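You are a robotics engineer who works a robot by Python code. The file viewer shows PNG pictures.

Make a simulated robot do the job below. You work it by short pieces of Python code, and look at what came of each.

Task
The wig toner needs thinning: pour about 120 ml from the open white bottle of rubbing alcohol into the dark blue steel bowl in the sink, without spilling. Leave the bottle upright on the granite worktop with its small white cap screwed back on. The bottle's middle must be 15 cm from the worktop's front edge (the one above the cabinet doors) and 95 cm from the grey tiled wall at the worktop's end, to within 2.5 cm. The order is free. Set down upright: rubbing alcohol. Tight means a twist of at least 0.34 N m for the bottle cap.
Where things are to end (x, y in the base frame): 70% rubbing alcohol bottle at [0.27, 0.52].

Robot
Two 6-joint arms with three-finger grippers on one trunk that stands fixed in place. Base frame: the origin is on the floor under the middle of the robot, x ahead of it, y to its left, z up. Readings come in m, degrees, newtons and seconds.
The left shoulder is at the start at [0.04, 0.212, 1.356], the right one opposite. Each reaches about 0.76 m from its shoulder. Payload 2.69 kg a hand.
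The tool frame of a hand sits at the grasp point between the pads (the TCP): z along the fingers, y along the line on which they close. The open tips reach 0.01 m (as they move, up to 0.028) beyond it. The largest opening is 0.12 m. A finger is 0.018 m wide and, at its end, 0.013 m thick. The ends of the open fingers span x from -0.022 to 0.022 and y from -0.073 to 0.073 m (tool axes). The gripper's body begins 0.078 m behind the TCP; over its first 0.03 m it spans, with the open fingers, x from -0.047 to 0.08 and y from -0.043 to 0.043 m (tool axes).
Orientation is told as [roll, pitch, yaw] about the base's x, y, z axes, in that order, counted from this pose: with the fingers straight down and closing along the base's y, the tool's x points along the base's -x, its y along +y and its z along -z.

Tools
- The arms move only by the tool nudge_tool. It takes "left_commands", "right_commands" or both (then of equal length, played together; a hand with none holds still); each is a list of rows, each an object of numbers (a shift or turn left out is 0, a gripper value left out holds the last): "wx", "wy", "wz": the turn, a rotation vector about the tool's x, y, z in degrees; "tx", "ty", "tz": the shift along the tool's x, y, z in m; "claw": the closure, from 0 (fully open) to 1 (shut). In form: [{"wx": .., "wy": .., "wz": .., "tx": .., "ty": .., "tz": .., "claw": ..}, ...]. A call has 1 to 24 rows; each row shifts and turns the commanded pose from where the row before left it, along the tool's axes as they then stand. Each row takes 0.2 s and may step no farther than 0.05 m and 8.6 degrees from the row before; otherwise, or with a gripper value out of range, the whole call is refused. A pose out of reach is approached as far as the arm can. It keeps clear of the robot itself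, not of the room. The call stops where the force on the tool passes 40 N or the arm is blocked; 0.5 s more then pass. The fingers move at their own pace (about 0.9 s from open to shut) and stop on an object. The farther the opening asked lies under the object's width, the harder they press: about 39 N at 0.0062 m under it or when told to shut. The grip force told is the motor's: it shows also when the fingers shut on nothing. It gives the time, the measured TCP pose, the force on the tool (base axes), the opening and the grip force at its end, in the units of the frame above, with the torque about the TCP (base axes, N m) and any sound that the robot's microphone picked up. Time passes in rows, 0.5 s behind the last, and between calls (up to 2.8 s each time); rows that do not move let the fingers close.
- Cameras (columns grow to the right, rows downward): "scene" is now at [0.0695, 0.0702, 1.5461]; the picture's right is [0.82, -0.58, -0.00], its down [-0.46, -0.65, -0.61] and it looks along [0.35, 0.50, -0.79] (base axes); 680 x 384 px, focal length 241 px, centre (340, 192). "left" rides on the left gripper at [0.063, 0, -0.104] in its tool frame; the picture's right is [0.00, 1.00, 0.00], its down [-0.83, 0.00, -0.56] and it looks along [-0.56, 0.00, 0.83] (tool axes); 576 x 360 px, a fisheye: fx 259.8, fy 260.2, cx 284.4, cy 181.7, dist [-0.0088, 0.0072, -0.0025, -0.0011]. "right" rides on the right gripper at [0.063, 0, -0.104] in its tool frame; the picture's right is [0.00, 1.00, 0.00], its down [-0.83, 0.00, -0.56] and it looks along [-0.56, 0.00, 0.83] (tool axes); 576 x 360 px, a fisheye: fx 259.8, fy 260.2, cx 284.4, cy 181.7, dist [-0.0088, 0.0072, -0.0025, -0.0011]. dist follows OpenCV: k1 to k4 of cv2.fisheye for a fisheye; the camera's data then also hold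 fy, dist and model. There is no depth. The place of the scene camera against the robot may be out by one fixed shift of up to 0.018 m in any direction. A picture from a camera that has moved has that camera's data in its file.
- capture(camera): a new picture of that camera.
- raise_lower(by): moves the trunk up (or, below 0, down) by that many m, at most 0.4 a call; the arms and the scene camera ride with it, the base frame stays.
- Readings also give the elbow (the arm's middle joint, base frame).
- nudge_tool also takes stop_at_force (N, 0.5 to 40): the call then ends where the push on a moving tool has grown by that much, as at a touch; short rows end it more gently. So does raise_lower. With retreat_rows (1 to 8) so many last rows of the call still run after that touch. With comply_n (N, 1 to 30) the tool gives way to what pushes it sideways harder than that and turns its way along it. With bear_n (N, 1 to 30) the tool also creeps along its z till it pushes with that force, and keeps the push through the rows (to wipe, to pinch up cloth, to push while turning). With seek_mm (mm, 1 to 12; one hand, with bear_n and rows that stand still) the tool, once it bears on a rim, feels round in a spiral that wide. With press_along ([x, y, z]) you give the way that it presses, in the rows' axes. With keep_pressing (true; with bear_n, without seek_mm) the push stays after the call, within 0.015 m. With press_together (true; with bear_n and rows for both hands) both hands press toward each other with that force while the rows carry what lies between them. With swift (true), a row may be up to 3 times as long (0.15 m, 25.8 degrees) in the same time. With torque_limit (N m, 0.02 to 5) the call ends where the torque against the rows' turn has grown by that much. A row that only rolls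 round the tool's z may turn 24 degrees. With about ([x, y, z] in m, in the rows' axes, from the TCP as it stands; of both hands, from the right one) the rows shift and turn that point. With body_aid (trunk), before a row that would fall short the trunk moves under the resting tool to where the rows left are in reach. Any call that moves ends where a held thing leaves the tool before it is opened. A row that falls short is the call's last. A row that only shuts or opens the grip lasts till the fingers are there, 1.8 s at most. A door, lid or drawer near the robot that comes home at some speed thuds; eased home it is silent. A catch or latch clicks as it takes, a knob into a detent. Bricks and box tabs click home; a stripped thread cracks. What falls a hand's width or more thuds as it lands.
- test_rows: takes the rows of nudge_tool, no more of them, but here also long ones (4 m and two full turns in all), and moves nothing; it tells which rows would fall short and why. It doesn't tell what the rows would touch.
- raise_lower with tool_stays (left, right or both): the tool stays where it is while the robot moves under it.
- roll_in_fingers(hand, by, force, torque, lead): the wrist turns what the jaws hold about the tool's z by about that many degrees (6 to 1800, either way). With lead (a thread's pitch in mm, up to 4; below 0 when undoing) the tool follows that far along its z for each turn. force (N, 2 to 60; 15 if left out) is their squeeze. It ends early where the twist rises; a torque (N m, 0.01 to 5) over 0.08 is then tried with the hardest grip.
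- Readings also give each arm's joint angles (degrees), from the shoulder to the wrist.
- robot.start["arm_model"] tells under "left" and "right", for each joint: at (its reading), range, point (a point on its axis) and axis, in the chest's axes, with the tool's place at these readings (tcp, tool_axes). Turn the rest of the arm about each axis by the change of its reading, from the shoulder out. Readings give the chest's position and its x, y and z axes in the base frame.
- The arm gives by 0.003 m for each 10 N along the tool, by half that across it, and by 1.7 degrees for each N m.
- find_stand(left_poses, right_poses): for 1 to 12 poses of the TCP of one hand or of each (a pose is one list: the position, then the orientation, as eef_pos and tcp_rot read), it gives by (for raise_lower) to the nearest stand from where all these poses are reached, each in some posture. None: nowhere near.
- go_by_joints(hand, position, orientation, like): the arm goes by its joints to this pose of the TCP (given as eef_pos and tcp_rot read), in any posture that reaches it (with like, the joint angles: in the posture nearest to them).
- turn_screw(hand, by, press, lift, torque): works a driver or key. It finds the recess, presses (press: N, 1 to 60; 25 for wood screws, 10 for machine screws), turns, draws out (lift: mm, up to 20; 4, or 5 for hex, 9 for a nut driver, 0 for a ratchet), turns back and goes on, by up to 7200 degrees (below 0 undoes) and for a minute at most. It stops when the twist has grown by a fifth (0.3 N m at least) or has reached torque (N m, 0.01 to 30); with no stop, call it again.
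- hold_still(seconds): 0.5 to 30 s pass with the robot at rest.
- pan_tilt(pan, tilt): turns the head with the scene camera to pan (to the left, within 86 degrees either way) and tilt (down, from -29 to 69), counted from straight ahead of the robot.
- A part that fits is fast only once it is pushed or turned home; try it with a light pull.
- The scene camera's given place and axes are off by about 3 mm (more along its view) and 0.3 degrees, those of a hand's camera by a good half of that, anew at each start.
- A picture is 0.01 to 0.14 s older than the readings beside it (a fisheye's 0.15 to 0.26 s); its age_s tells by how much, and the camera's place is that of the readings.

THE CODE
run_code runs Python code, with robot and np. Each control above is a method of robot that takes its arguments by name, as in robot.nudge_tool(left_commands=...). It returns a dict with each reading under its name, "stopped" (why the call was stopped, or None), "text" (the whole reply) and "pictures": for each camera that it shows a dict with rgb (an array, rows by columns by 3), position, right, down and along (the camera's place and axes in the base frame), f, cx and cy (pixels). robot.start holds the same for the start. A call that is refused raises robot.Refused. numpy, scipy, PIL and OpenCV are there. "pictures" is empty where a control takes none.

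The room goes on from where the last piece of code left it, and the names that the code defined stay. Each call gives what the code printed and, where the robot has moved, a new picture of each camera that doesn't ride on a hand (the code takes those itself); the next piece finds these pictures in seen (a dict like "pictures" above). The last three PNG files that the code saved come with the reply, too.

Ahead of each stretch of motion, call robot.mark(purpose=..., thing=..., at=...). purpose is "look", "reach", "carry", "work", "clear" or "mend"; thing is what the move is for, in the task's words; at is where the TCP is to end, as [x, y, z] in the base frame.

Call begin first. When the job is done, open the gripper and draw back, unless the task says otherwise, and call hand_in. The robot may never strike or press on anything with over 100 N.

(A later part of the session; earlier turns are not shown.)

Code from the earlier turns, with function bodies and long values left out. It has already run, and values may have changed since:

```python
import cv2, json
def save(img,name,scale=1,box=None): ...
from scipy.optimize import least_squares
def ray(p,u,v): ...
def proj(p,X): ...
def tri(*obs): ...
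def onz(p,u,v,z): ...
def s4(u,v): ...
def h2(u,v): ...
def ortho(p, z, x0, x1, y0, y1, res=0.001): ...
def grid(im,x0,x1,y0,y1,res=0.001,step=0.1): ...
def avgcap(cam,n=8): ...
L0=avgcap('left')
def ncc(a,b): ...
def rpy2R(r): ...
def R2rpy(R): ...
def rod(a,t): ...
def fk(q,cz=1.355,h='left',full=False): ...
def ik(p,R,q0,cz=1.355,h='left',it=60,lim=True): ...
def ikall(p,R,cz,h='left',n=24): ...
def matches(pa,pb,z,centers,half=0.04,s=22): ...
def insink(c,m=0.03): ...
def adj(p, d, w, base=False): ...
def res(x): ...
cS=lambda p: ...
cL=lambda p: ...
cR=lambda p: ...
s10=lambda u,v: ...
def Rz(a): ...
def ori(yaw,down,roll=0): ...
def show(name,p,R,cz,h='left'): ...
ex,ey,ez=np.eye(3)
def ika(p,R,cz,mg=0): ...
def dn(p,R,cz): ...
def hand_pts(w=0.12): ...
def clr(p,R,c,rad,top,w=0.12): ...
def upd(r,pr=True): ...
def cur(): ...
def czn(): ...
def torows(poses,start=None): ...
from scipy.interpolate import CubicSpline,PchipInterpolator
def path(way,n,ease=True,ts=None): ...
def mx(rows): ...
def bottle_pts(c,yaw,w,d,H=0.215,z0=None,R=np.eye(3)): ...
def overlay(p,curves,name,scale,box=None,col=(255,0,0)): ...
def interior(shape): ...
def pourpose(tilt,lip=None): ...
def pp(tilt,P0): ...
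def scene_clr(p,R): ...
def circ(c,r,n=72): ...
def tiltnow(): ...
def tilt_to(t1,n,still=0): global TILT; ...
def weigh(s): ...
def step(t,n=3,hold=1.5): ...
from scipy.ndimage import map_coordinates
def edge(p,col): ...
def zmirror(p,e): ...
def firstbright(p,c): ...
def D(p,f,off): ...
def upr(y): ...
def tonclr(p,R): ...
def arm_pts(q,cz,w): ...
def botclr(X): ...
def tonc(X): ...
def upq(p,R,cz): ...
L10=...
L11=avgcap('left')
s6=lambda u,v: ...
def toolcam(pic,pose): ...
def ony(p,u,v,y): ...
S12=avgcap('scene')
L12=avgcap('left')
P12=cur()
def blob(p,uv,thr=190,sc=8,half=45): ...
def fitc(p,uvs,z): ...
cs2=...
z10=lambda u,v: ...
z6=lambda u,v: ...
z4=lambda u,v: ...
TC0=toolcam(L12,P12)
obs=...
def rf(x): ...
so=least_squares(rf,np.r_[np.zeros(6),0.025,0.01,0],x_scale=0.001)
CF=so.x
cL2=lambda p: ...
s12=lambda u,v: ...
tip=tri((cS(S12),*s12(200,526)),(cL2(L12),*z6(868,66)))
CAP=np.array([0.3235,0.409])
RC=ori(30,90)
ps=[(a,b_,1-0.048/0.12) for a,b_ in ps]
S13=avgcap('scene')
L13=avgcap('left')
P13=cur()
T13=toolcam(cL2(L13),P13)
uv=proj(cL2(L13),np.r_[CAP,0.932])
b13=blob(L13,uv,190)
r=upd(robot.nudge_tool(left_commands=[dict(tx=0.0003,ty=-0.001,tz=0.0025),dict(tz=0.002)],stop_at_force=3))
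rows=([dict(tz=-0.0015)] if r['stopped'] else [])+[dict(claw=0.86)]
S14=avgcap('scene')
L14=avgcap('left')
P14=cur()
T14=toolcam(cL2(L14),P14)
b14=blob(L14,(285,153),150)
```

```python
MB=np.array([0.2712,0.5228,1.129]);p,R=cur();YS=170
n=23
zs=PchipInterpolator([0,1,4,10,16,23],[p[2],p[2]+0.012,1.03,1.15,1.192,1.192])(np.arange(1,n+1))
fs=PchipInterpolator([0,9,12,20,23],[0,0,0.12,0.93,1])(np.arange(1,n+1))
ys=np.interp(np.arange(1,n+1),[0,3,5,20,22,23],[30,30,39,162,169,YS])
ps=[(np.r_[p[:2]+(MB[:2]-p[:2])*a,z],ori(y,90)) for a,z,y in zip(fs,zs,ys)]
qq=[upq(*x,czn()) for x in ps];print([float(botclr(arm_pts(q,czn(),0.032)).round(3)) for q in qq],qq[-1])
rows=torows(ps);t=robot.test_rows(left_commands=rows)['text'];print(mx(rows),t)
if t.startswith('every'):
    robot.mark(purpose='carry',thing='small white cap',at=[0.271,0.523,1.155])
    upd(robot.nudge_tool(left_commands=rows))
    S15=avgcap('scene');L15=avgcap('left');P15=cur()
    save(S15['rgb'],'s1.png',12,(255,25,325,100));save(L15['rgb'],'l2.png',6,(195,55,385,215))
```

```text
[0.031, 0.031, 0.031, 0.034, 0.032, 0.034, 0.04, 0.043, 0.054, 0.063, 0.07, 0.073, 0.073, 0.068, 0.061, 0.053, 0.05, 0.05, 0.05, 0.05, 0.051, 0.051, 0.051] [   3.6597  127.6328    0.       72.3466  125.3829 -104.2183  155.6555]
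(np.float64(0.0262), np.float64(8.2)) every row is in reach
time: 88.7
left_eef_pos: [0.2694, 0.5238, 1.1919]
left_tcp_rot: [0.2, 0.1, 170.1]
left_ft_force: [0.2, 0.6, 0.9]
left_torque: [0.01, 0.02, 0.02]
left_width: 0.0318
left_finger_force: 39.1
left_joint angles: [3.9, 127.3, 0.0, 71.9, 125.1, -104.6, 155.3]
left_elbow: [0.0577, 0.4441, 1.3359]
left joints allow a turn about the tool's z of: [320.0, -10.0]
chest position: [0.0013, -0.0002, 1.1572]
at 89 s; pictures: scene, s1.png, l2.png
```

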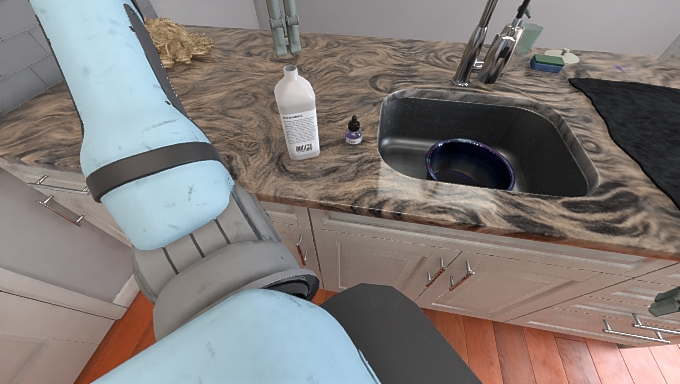

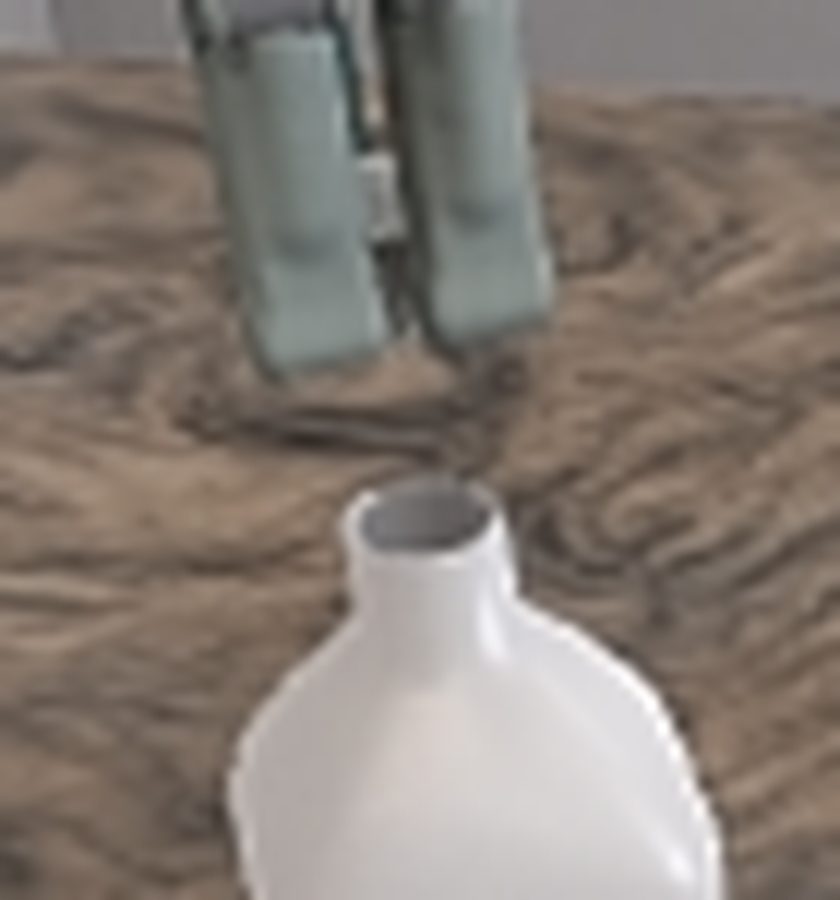

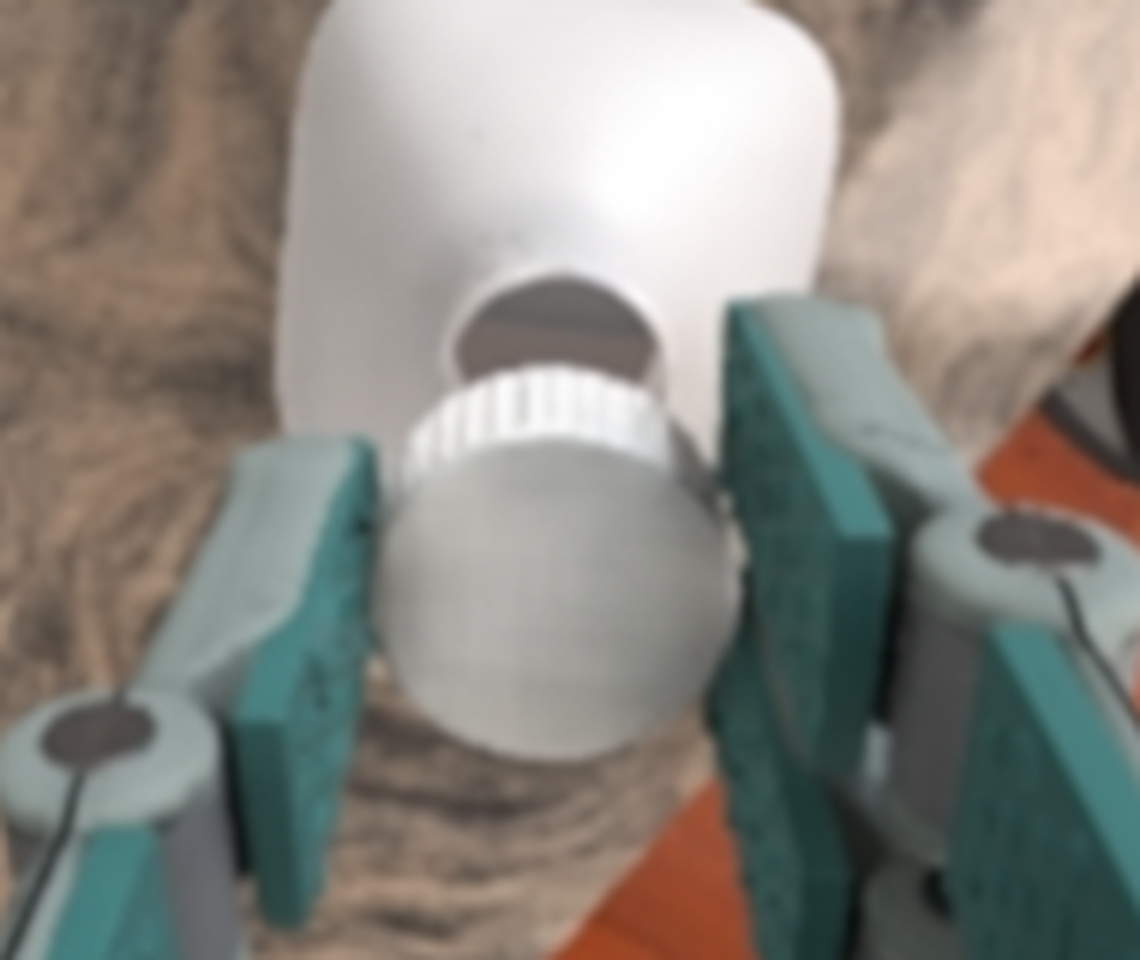

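```python
y6=lambda u,v:(195+(u+.5)/6-.5,55+(v+.5)/6-.5)
T15=toolcam(cL2(L15),P15)
mo=[y6(*a) for a in [(455,368),(454,345),(467,318),(490,298),(522,281),(562,273),(600,282),(630,304),(650,330),(657,352)]]
for z in(0.061,0.063,0.065): print(z,fitc(T15,mo,z))
cb=[y6(*a) for a in [(412,432),(440,400),(480,377),(520,367),(560,365),(600,370),(640,388)]]
for z in(0.029,0.031): print('cap bottom',z,fitc(T15,cb,z))
t12=lambda u,v:(255+(u+.5)/12-.5,25+(v+.5)/12-.5)
TS=toolcam(cS(S15),P15)
print('mouth by scene',ony(TS,*t12(426,516),-0.0008))
print('finger tips by scene',[ony(TS,*t12(*a),0.029) for a in[(275,380),(390,350),(450,350),(553,318)]])
e16=lambda u,v:(425+(u+.5)/16-.5,120+(v+.5)/16-.5)
m11=[e16(*a) for a in [(392,184),(300,235),(225,320),(180,430),(190,530),(270,605),(380,600),(480,520),(545,400),(530,250),(470,198)]]
for z in(1.127,1.129,1.131): print(z,fitc(cL2(L11),m11,z),fitc(cL2(L15),mo,z))
```

```text
0.061 [ 0.0051 -0.0004  0.0115]
0.063 [ 0.0044 -0.0004  0.0116]
0.065 [ 0.0037 -0.0003  0.0117]
cap bottom 0.029 [ 0.0017 -0.0012  0.0155]
cap bottom 0.031 [ 0.0008 -0.0012  0.0158]
mouth by scene [ 0.002  -0.0008  0.0635]
finger tips by scene [array([-0.0238,  0.029 ,  0.0262]), array([-0.0063,  0.029 ,  0.0253]), array([0.0025, 0.029 , 0.027 ]), array([0.0188, 0.029 , 0.0255])]
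1.127 [0.2721 0.5226 0.0119] [0.2732 0.5233 0.0117]
1.129 [0.2721 0.5208 0.0117] [0.2739 0.5232 0.0116]
1.131 [0.2721 0.5189 0.0116] [0.2746 0.5231 0.0115]
at 89 s; pictures: none, as the robot has not moved
```

```python
M15=P15[0]+P15[1]@[0.0043,-0.0004,0.063];print(M15)
p,R=cur();tg=p+R@[0.0038,0.0006,0.0];tg[2]=1.166
upd(robot.nudge_tool(left_commands=torows(path([(p,R),(tg,ori(170,90))],3))))
S16=avgcap('scene');L16=avgcap('left');P16=cur();print('mouth in tool',P16[1].T@(M15-P16[0]))
ms=matches(cL2(L15),cL2(L16),0.916,[(x,y) for x in np.arange(0.1,0.36,0.03) for y in np.arange(0.62,0.8,0.03)],0.02,10);print(len(ms),np.median([m[3] for m in ms],0))
save(S16['rgb'],'s1.png',12,(255,25,325,100));overlay(cL2(L16),[circ(M15,0.013),circ(M15-0.018*ez,0.013)],'l2.png',6,(195,55,385,215))
```

```text
[0.2738 0.5232 1.1289]
time: 89.8
left_eef_pos: [0.2739, 0.5237, 1.1654]
left_tcp_rot: [0.2, 0.0, 170.0]
left_ft_force: [0.2, 1.5, -0.5]
left_torque: [-0.03, 0.0, -0.01]
left_width: 0.0318
left_finger_force: 38.8
left_joint angles: [5.3, 123.4, 0.0, 76.9, 121.9, -102.4, 158.8]
left_elbow: [0.0548, 0.4586, 1.318]
left joints allow a turn about the tool's z of: [330.0, -10.0]
chest position: [0.0012, -0.0005, 1.1572]
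mouth in tool [-0.      0.0004  0.0365]
49 [-0.0037  0.0037  0.    ]
at 90 s; pictures: scene, s1.png, l2.png
```

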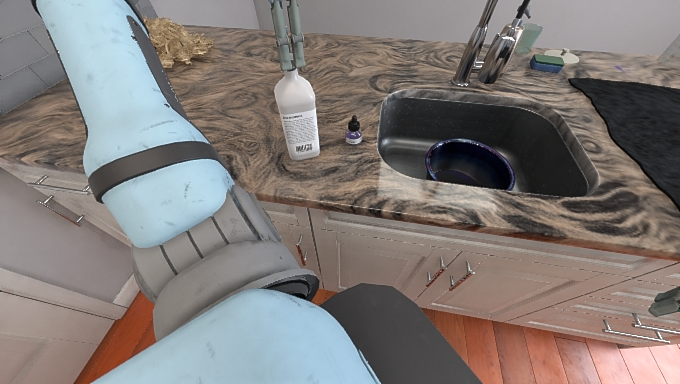

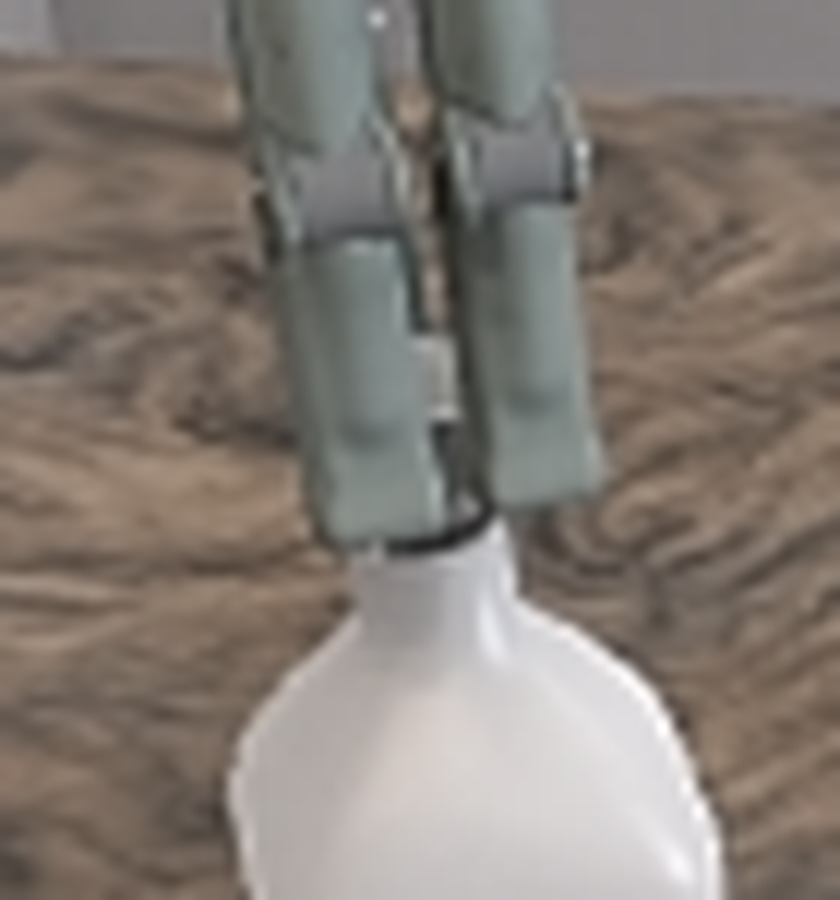

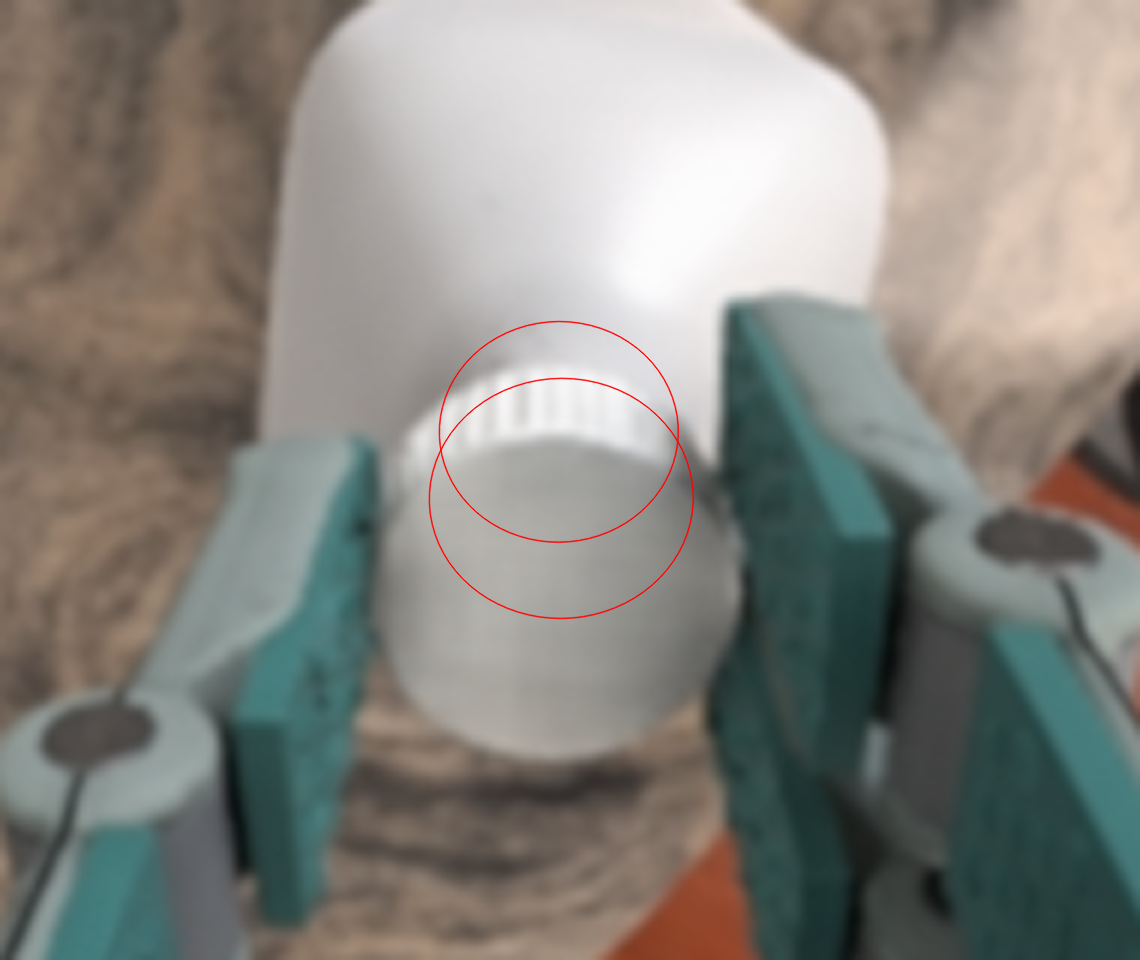

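```python
TS=toolcam(cS(S16),P16)
print('mouth by scene',ony(TS,*t12(426,516),0.0))
print('finger tips by scene',[ony(TS,*t12(*a),0.029) for a in[(333,552),(445,528),(500,515),(606,485)]])
# shift of the fingers between the two scene pictures
def up8(p,b): return cv2.resize(p['rgb'][b[1]:b[3],b[0]:b[2]],None,fx=8,fy=8,interpolation=cv2.INTER_CUBIC)
b0=(277,33,297,51);b1=(270,38,315,80)
m=cv2.matchTemplate(up8(S16,b1),up8(S15,b0),cv2.TM_CCOEFF_NORMED);i,j=np.unravel_index(m.argmax(),m.shape);print(m.max(),j/8+b1[0]-b0[0],i/8+b1[1]-b0[1])
X=np.array([0,0.03,0.005]);print('predicted',proj(cS(S15),P16[0]+P16[1]@X)-proj(cS(S15),P15[0]+P15[1]@X))
# sides of the body in the hand camera
for Lx,Px in((L15,P15),(L16,P16)):
    T=toolcam(cL2(Lx),Px);z=Px[0][2]-1.075;o=[]
    for x in(0.005,0.015):
        ys=np.arange(-0.055,0.055,0.0001);uv=proj(T,np.c_[np.full_like(ys,x+(0.004 if Lx is L15 else 0)),ys,np.full_like(ys,z)])
        g=map_coordinates(Lx['rgb'][...,2].astype(float),[uv[:,1],uv[:,0]],order=3);dg=np.gradient(g)
        o.append((round(ys[dg[:300].argmax()],4),round(ys[800+dg[800:].argmin()],4)))
    print(o)
```

```text
mouth by scene [-0.0024  0.      0.037 ]
finger tips by scene [array([-0.0245,  0.029 ,  0.0256]), array([-0.0066,  0.029 ,  0.0257]), array([0.0023, 0.029 , 0.0255]), array([0.0198, 0.029 , 0.0244])]
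0.9530478 5.0 15.375
predicted [ 4.8094 15.8655]
[(np.float64(-0.039), np.float64(0.0391)), (np.float64(-0.0379), np.float64(0.0404))]
[(np.float64(-0.0368), np.float64(0.041)), (np.float64(-0.0348), np.float64(0.0422))]
at 90 s; pictures: none, as the robot has not moved
```

```python
def relpose(La,Lb,excl=True):
    A=cL2(La);B=cL2(Lb);cs=[]
    for x in np.arange(-0.1,0.5,0.025):
        for y in np.arange(0.2,0.95,0.025):
            if x+y<0.62 or insink((x,y),0.03): continue
            ok=True
            for P in(A,B):
                u,v=proj(P,[x,y,0.916])
                if not(45<u<530 and 20<v<280) or (175<u<415 and v>85) or 215<u<365: ok=False
            if ok: cs.append((x,y))
    ms=matches(A,B,0.916,cs,0.02,12);X=np.array([m[2]+m[3] for m in ms]);uv=np.array([m[1] for m in ms])
    s=least_squares(lambda x:np.r_[((proj(adj(B,x[:3],x[3:]),X)-uv)/0.15).ravel(),x[:3]/0.003,x[3:]/0.01],np.zeros(6),loss='soft_l1',x_scale=0.001)
    print(len(ms),s.x,np.std(s.fun));return adj(B,s.x[:3],s.x[3:])
B16=relpose(L15,L16)
def intool(Bp,X):
    c=np.array([Bp['right'],Bp['down'],Bp['along']])@(X-Bp['position']);return T15['position']+np.array([T15['right'],T15['down'],T15['along']]).T@c
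print(intool(cL2(L15),M15),intool(B16,M15))
```

```text
184 [-0.0019  0.0025 -0.0015  0.0013  0.0041 -0.0121] 3.7022497558033254
[ 0.0043 -0.0004  0.063 ] [0.0013 0.0015 0.0388]
at 90 s; pictures: none, as the robot has not moved
```

```python
robot.mark(purpose='carry',thing='small white cap',at=[0.2735,0.5215,1.15])
rows=[dict(ty=0.0024,tz=0.002)]+[dict(tz=0.002)]*10
upd(robot.nudge_tool(left_commands=rows,stop_at_force=3))
S17=avgcap('scene');L17=avgcap('left');P17=cur()
save(S17['rgb'],'s1.png',12,(255,25,325,100));save(L17['rgb'],'l2.png',6,(195,55,385,215))
```

```text
time: 91.9
left_eef_pos: [0.2725, 0.5198, 1.1529]
left_tcp_rot: [0.1, 0.1, 170.0]
left_ft_force: [0.2, -0.5, 0.1]
left_torque: [0.02, -0.05, -0.01]
left_width: 0.0318
left_finger_force: 39.0
left_joint angles: [7.8, 120.4, 0.0, 81.0, 119.2, -102.2, 162.0]
left_elbow: [0.0462, 0.466, 1.3115]
left joints allow a turn about the tool's z of: [330.0, -10.0]
chest position: [0.001, -0.0005, 1.1572]
stopped in row 8 (left hand): the force on the tool changed by as much as was asked; the commanded pose now lies on the row's line, as far along as the tool got
at 92 s; pictures: scene, s1.png, l2.png
```

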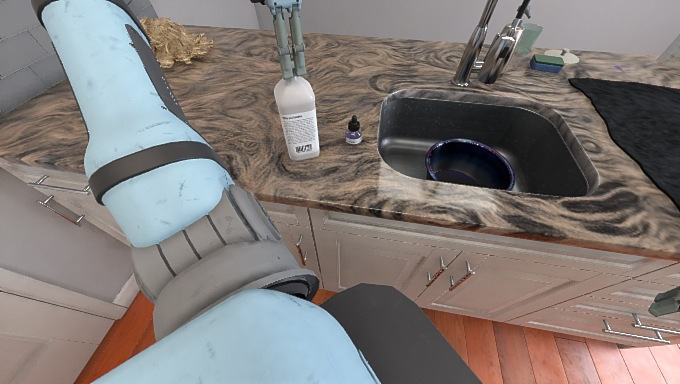

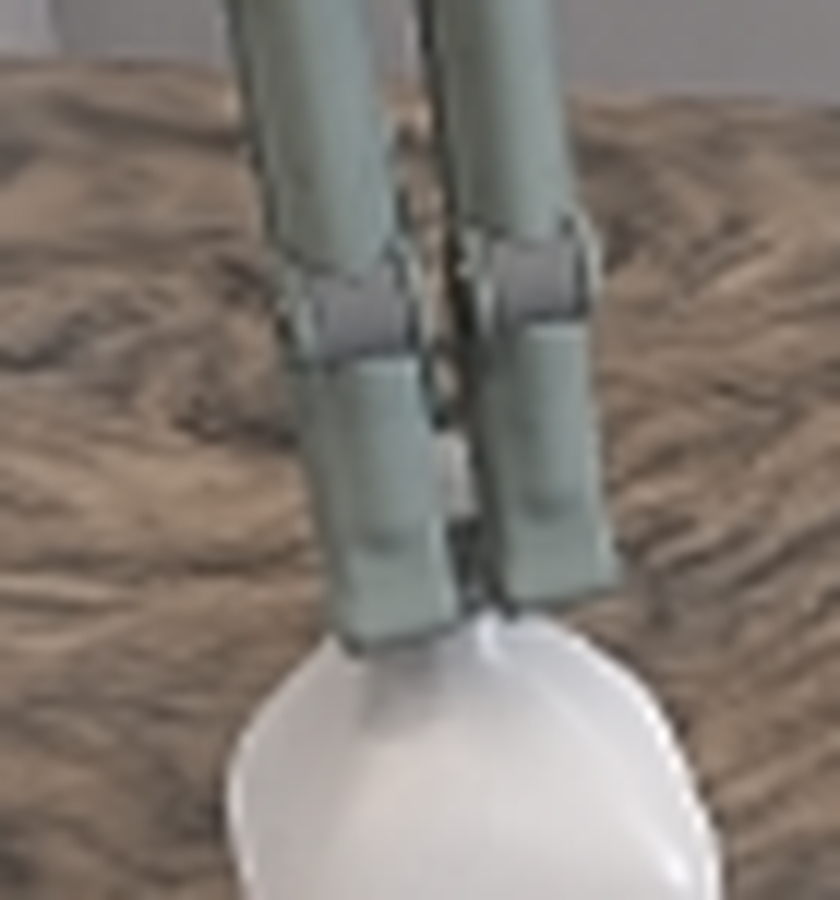

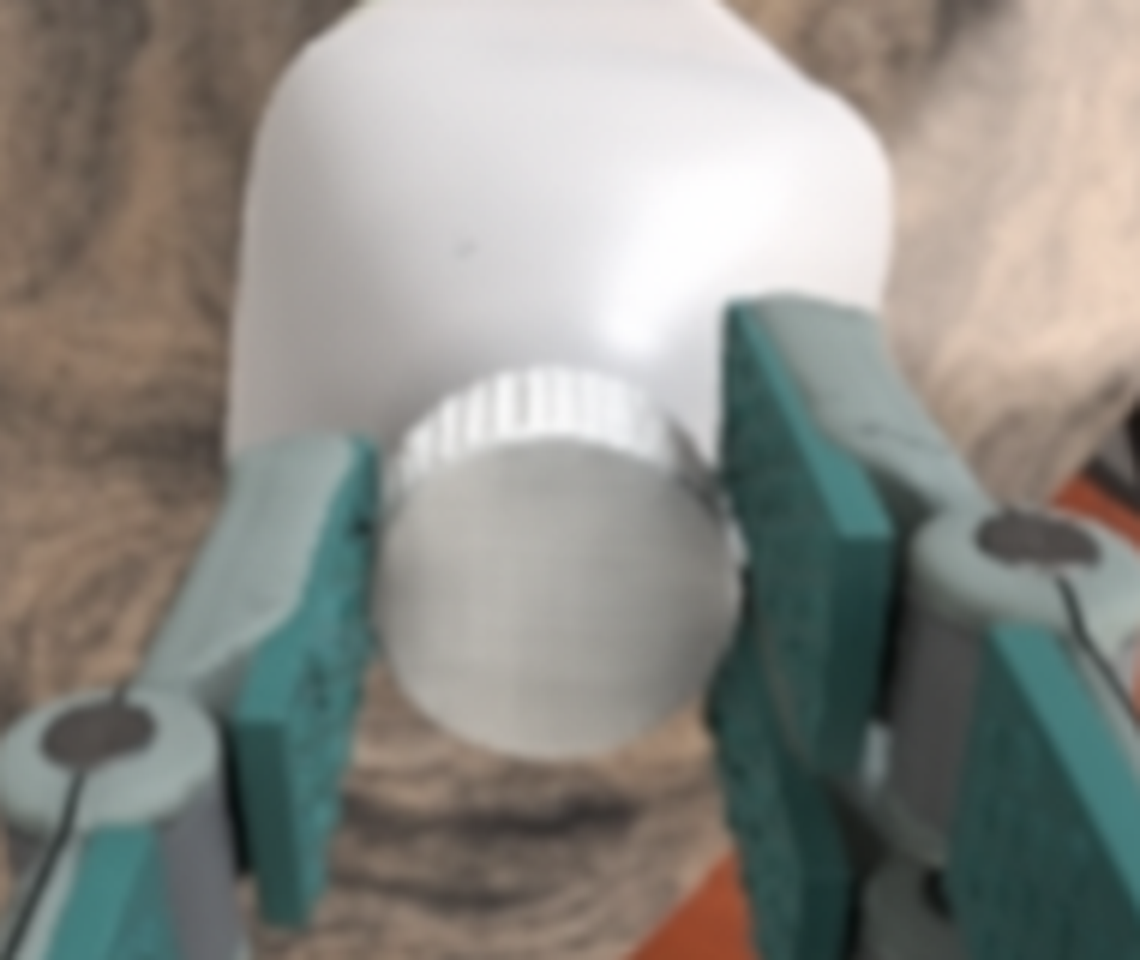

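```python
robot.mark(purpose='work',thing='screw the small white cap onto the bottle',at=[0.2725,0.52,1.148])
rows=[dict()]*3+[dict(wz=10)]+[dict(wz=16)]*19
t=robot.test_rows(left_commands=rows)['text'];print(t)
upd(robot.nudge_tool(left_commands=rows,bear_n=12,torque_limit=0.25))
S18=avgcap('scene');L18=avgcap('left');P18=cur()
save(np.hstack([S17['rgb'][25:170,255:335],S18['rgb'][25:170,255:335]]),'s1.png',7);save(L18['rgb'],'l2.png',6,(195,55,385,215))
```

```text
every row is in reach
time: 97.0
left_eef_pos: [0.2728, 0.5181, 1.1491]
left_tcp_rot: [-0.2, 0.2, -144.0]
left_ft_force: [1.8, -0.4, 11.8]
left_torque: [0.15, -0.12, -0.01]
left_width: 0.0318
left_finger_force: 38.9
left_joint angles: [8.1, 119.8, 0.0, 81.9, 118.4, -102.1, -151.2]
left_elbow: [0.0464, 0.4656, 1.3072]
left joints allow a turn about the tool's z of: [20.0, -320.0]
chest position: [0.0007, -0.0006, 1.1572]
at 97 s; pictures: scene, s1.png, l2.png
```

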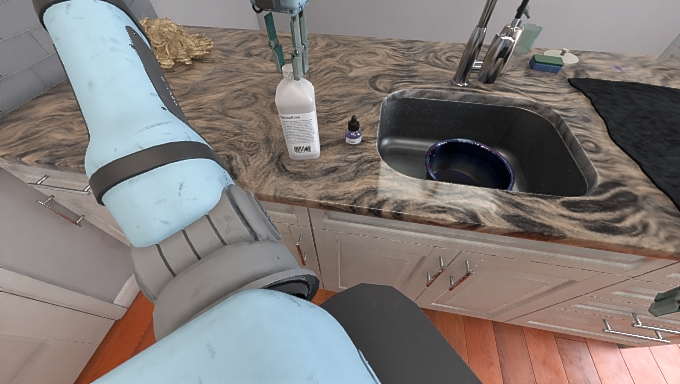

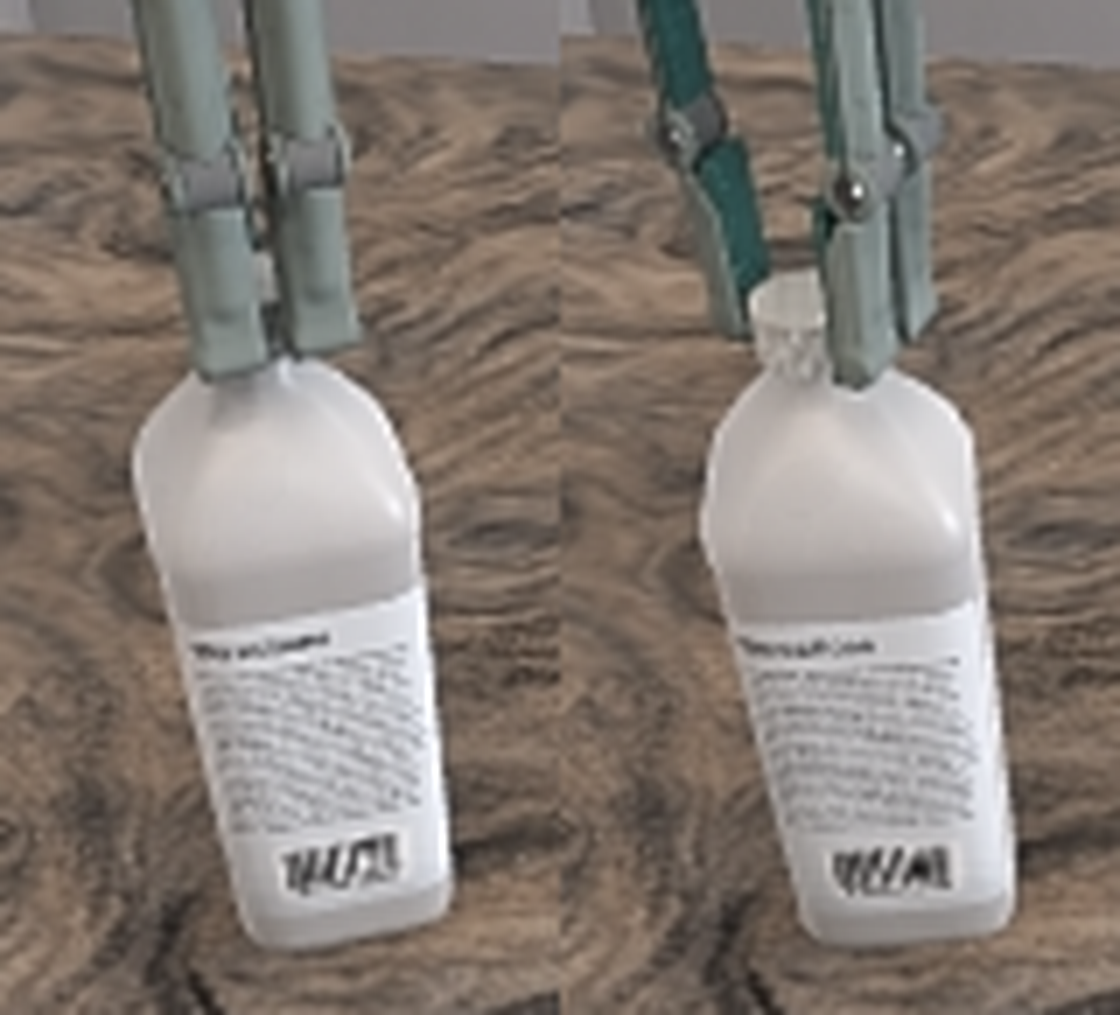

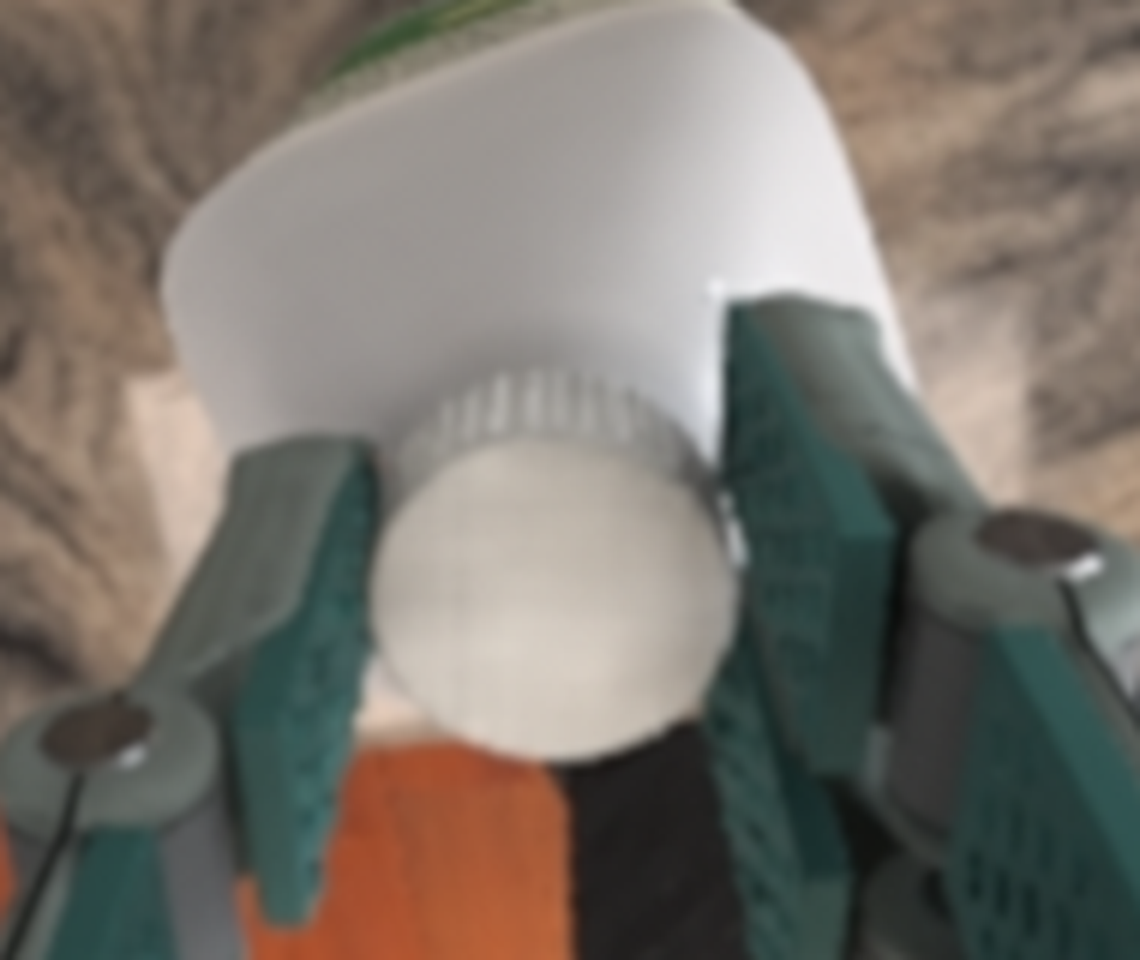

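```python
rows=[dict(tz=-0.003),dict(claw=0.6)]+[dict(wz=-23.9)]*13
upd(robot.nudge_tool(left_commands=rows))
S19=avgcap('scene');L19=avgcap('left');P19=cur()
save(np.hstack([S18['rgb'][25:170,255:335],S19['rgb'][25:170,255:335]]),'s1.png',7)
T=toolcam(cL2(L19),P19);overlay(T,[circ([-0.0002,-0.0008,0.014],0.0155)],'l2.png',6,(195,55,385,215))
```

```text
time: 100.5
left_eef_pos: [0.2718, 0.5207, 1.1479]
left_tcp_rot: [0.3, -0.2, 167.0]
left_ft_force: [-0.5, -0.3, -0.2]
left_torque: [0.06, -0.01, -0.01]
left_width: 0.0482
left_finger_force: 0.0
left_joint angles: [8.0, 119.7, 0.0, 81.5, 118.5, -102.3, 159.5]
left_elbow: [0.0449, 0.4663, 1.3056]
left joints allow a turn about the tool's z of: [330.0, -10.0]
chest position: [0.0008, 0.0008, 1.1573]
at 101 s; pictures: scene, s1.png, l2.png
```

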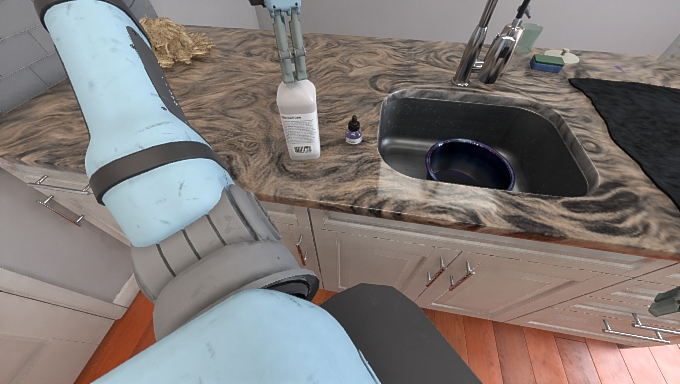

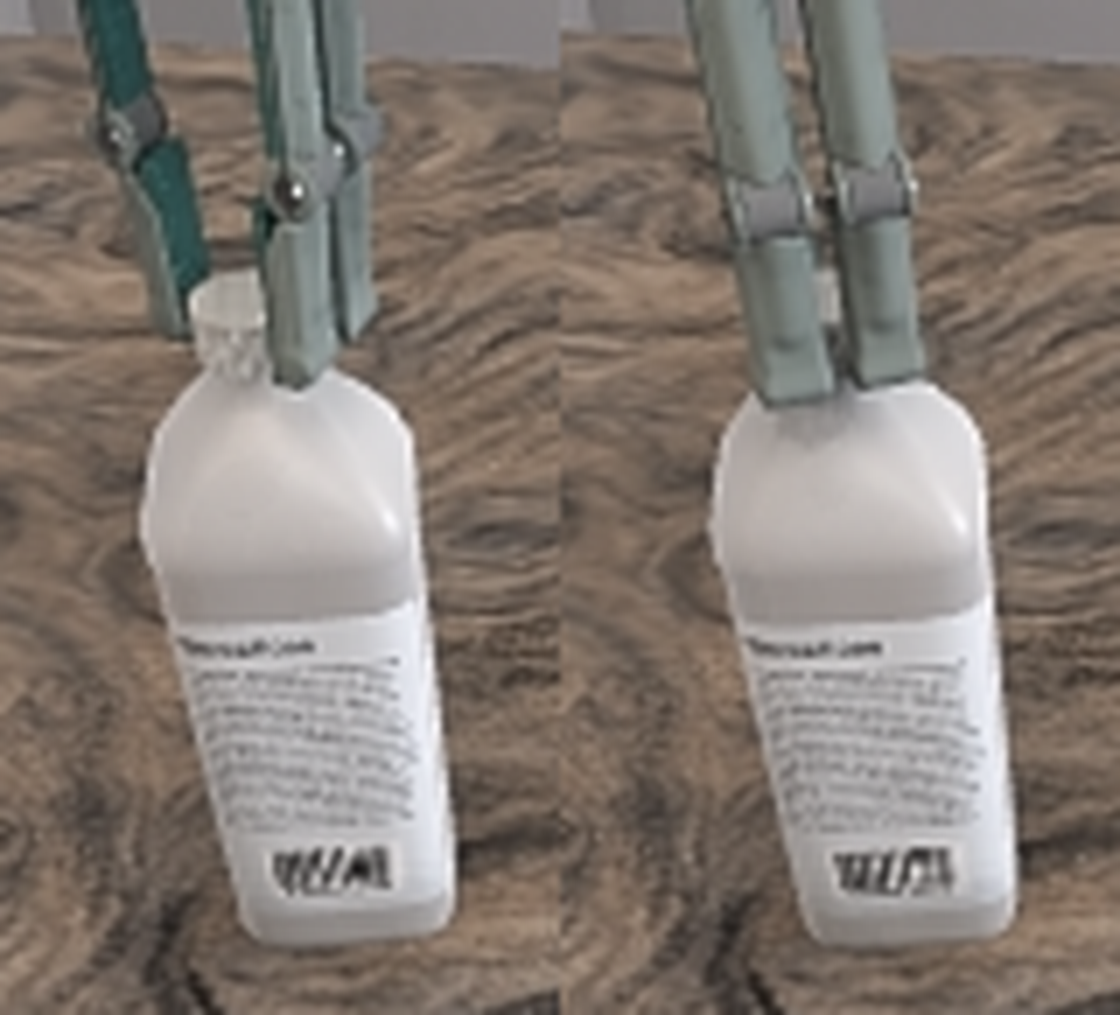

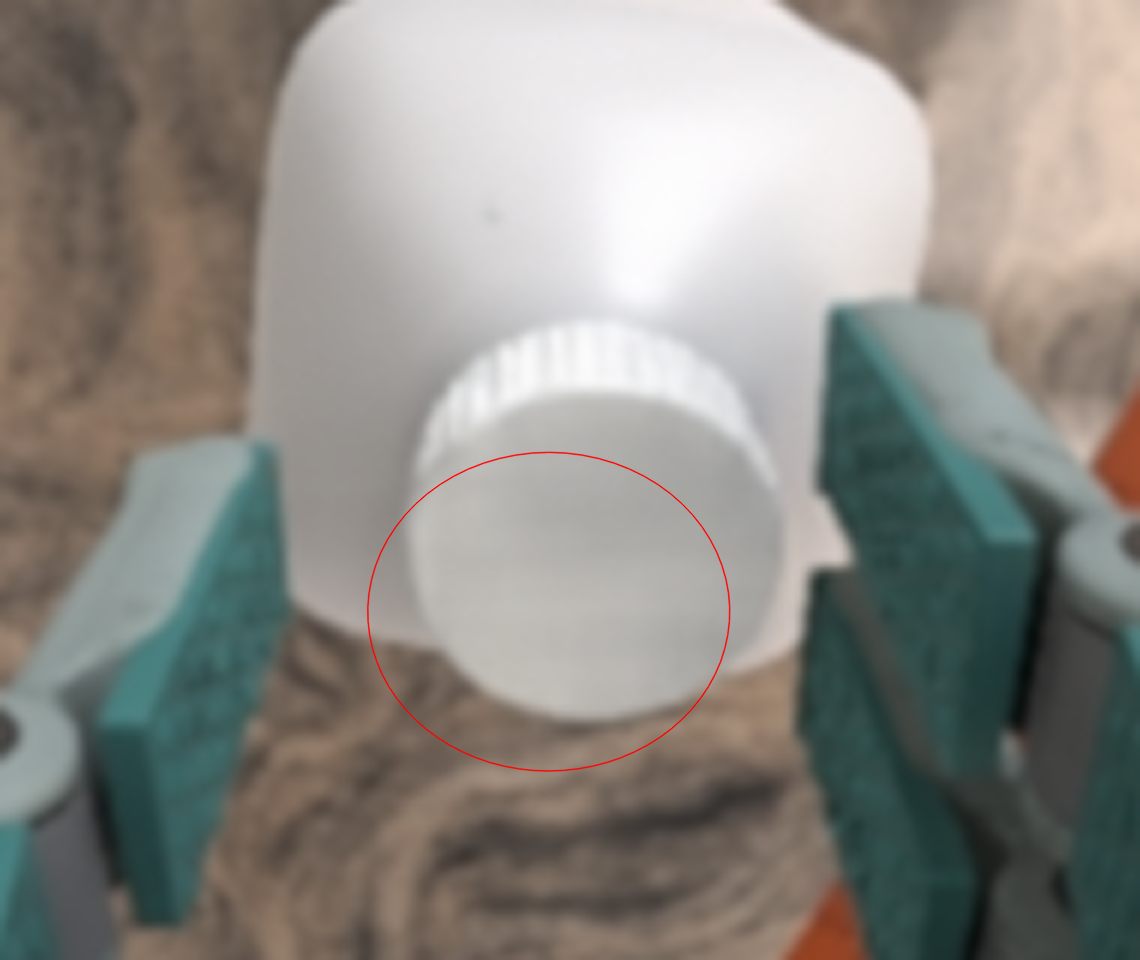

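```python
L19=avgcap('left');T=toolcam(cL2(L19),P19)
def edgefit(T,c0,z,r0=0.0156,angs=None):
    g=cv2.GaussianBlur(T['rgb'].astype(np.float32),(0,0),0.6);c=np.array(c0,float);r=r0
    for it in range(3):
        P=[]
        for a in np.radians(np.arange(0,360,6) if angs is None else angs):
            rs=r+np.arange(-0.0018,0.0018,0.00005);X=np.c_[c[0]+rs*np.cos(a),c[1]+rs*np.sin(a),np.full_like(rs,z)];uv=proj(T,X)
            d=sum(np.gradient(map_coordinates(g[...,k],[uv[:,1],uv[:,0]],order=3))**2 for k in range(3));i=d.argmax()
            if 2<i<len(rs)-3: P.append(X[i,:2])
        P=np.array(P);s=least_squares(lambda x:np.linalg.norm(P-x[:2],axis=1)-x[2],np.r_[c,r],loss='cauchy',f_scale=0.0001,x_scale=0.001).x;c,r=s[:2],s[2]
    return (s*1000).round(2)
print('held',edgefit(toolcam(cL2(L14),P14),[0.0005,-0.0006],0.014),edgefit(toolcam(cL2(L18),P18),[0.0005,-0.0006],0.014))
for z in(0.012,0.013,0.014): print(z,edgefit(T,[0.0055,0.003],z))
```

```text
held [-0.27 -0.6  15.79] [ 0.87  1.47 15.66]
0.012 [ 6.21  3.3  15.28]
0.013 [ 5.73  3.33 15.41]
0.014 [ 5.22  3.37 15.54]
at 101 s; pictures: none, as the robot has not moved
```

```python
p,R=cur();rows=torows([(p+R@[0.005,0.0037,0.0],rpy2R([0.15,-0.1,167]))])+[dict(),dict(claw=1.0)]
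upd(robot.nudge_tool(left_commands=rows))
S20=avgcap('scene');L20=avgcap('left');P20=cur()
save(np.hstack([S19['rgb'][25:170,255:335],S20['rgb'][25:170,255:335]]),'s1.png',7)
T=toolcam(cL2(L20),P20);overlay(T,[circ([-0.0002,-0.0008,0.014],0.0155)],'l2.png',6,(195,55,385,215))
print(cv2.phaseCorrelate(S19['rgb'][85:125,270:325].mean(2),S20['rgb'][85:125,270:325].mean(2)))
```

```text
time: 101.8
left_eef_pos: [0.2768, 0.5153, 1.1471]
left_tcp_rot: [-0.3, -0.2, 166.4]
left_ft_force: [0.4, -1.5, 0.6]
left_mean force: [-0.09, -0.34, 0.17]
left_torque: [-0.16, 0.12, 0.01]
left_width: 0.0318
left_finger_force: 38.6
left_joint angles: [7.2, 120.5, 0.0, 82.6, 119.3, -101.0, 160.0]
left_elbow: [0.0461, 0.4643, 1.311]
left joints allow a turn about the tool's z of: [330.0, -10.0]
chest position: [0.0007, 0.0005, 1.1573]
((-0.012354931375249123, -0.13607872012782707), 0.959668933710739)
at 102 s; pictures: scene, s1.png, l2.png
```

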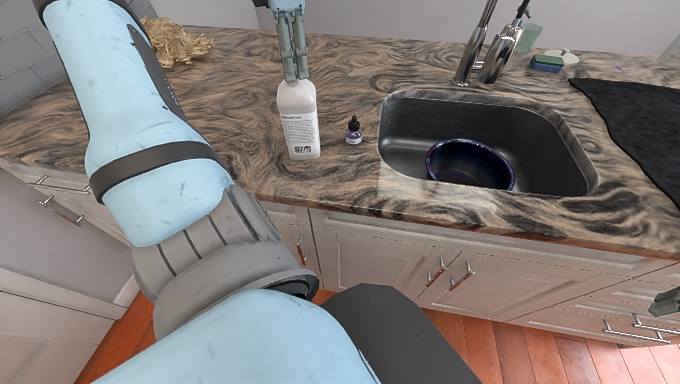

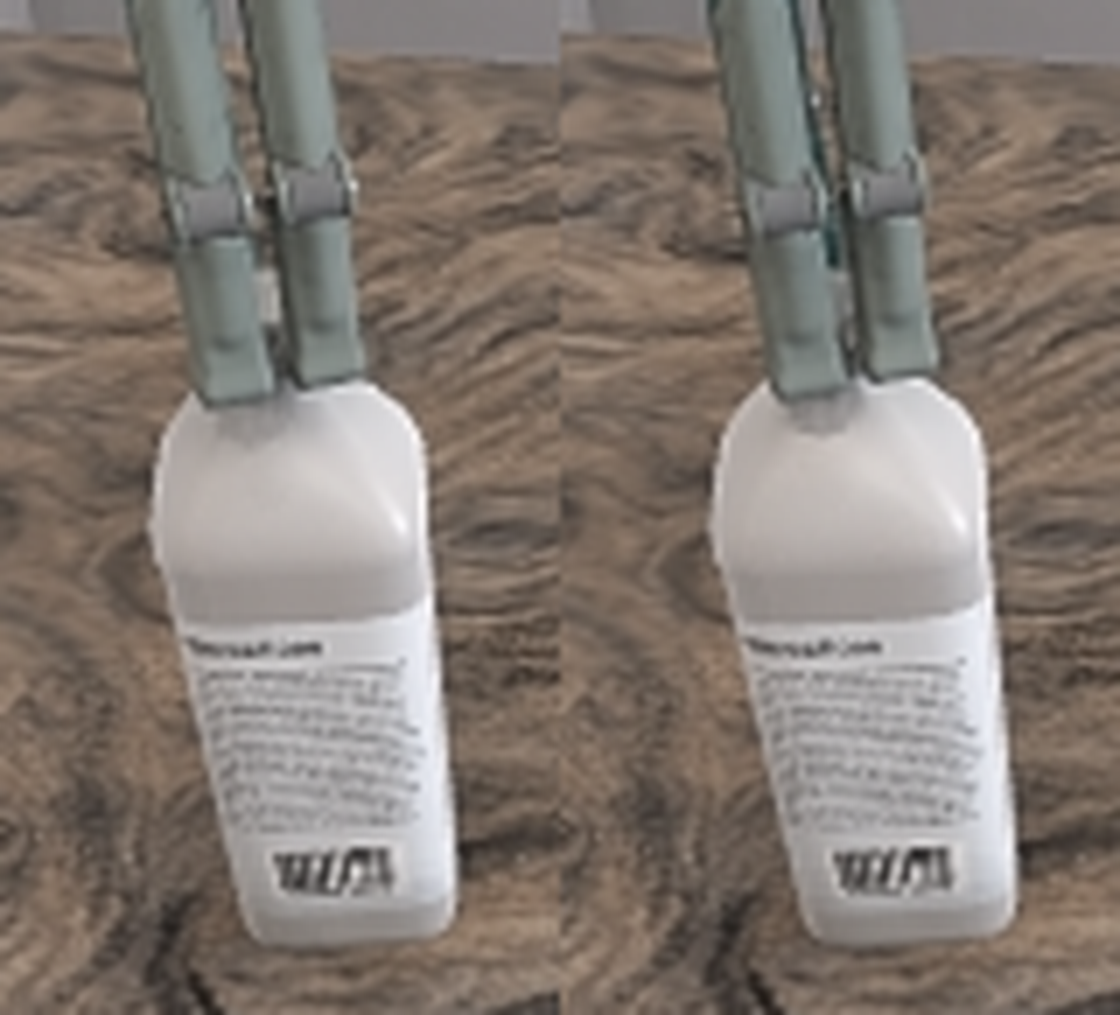

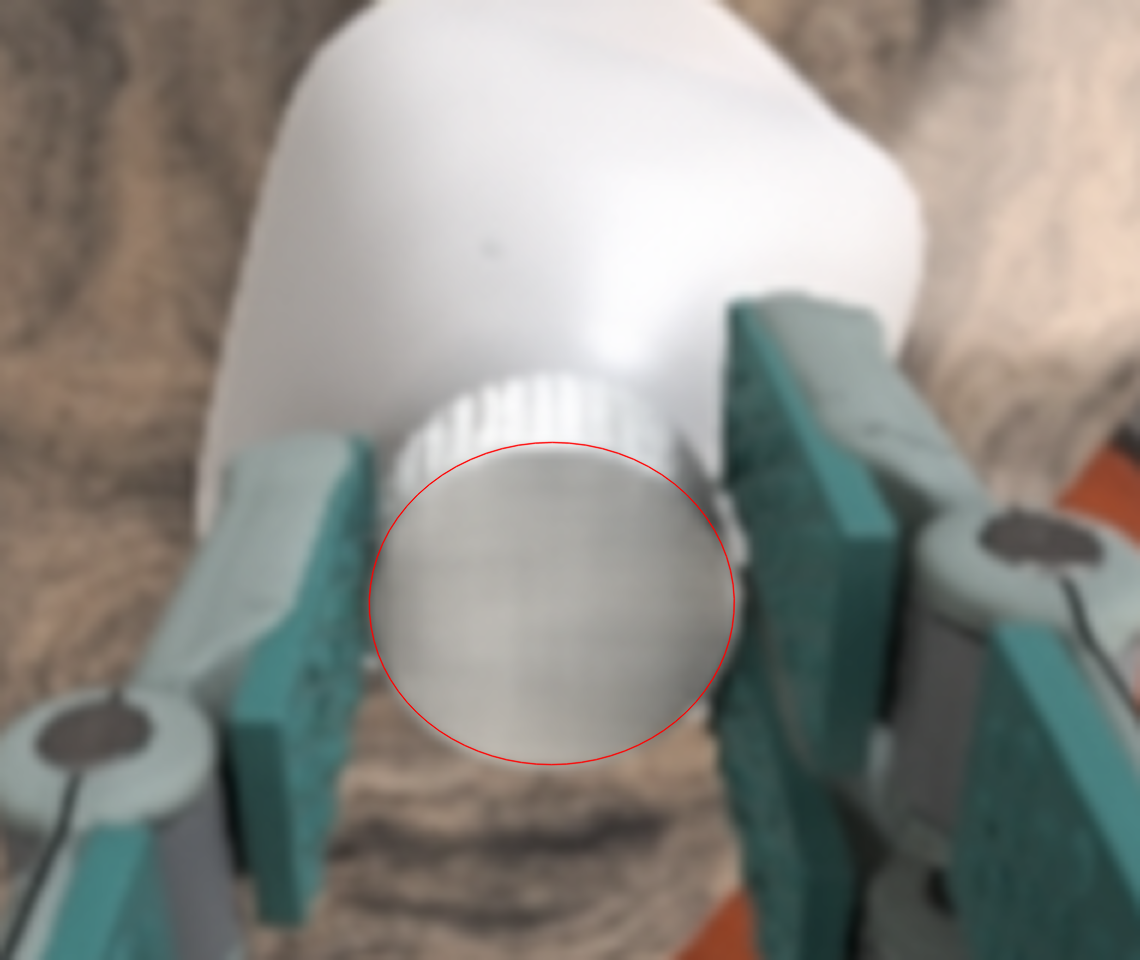

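```python
rows=[dict()]*4+[dict(wz=10)]*14
upd(robot.nudge_tool(left_commands=rows,bear_n=27,torque_limit=0.48,keep_pressing=True))
S21=avgcap('scene',4);L21=avgcap('left',4);P21=cur()
save(np.hstack([S20['rgb'][25:170,255:335],S21['rgb'][25:170,255:335]]),'s1.png',7);save(L21['rgb'],'l2.png',6,(195,55,385,215))
```

```text
time: 107.4
left_eef_pos: [0.2751, 0.5123, 1.1465]
left_tcp_rot: [0.0, -0.7, 27.6]
left_ft_force: [0.5, -0.8, 26.2]
left_still pressing with: 27
left_torque: [-0.18, -0.22, 0.38]
left_width: 0.0318
left_finger_force: 38.8
left_joint angles: [8.5, 119.2, 0.0, 83.4, 118.1, -101.2, 21.5]
left_elbow: [0.0463, 0.4671, 1.303]
left joints allow a turn about the tool's z of: [190.0, -150.0]
chest position: [-0.0014, -0.0034, 1.1579]
at 107 s; pictures: scene, s1.png, l2.png
```

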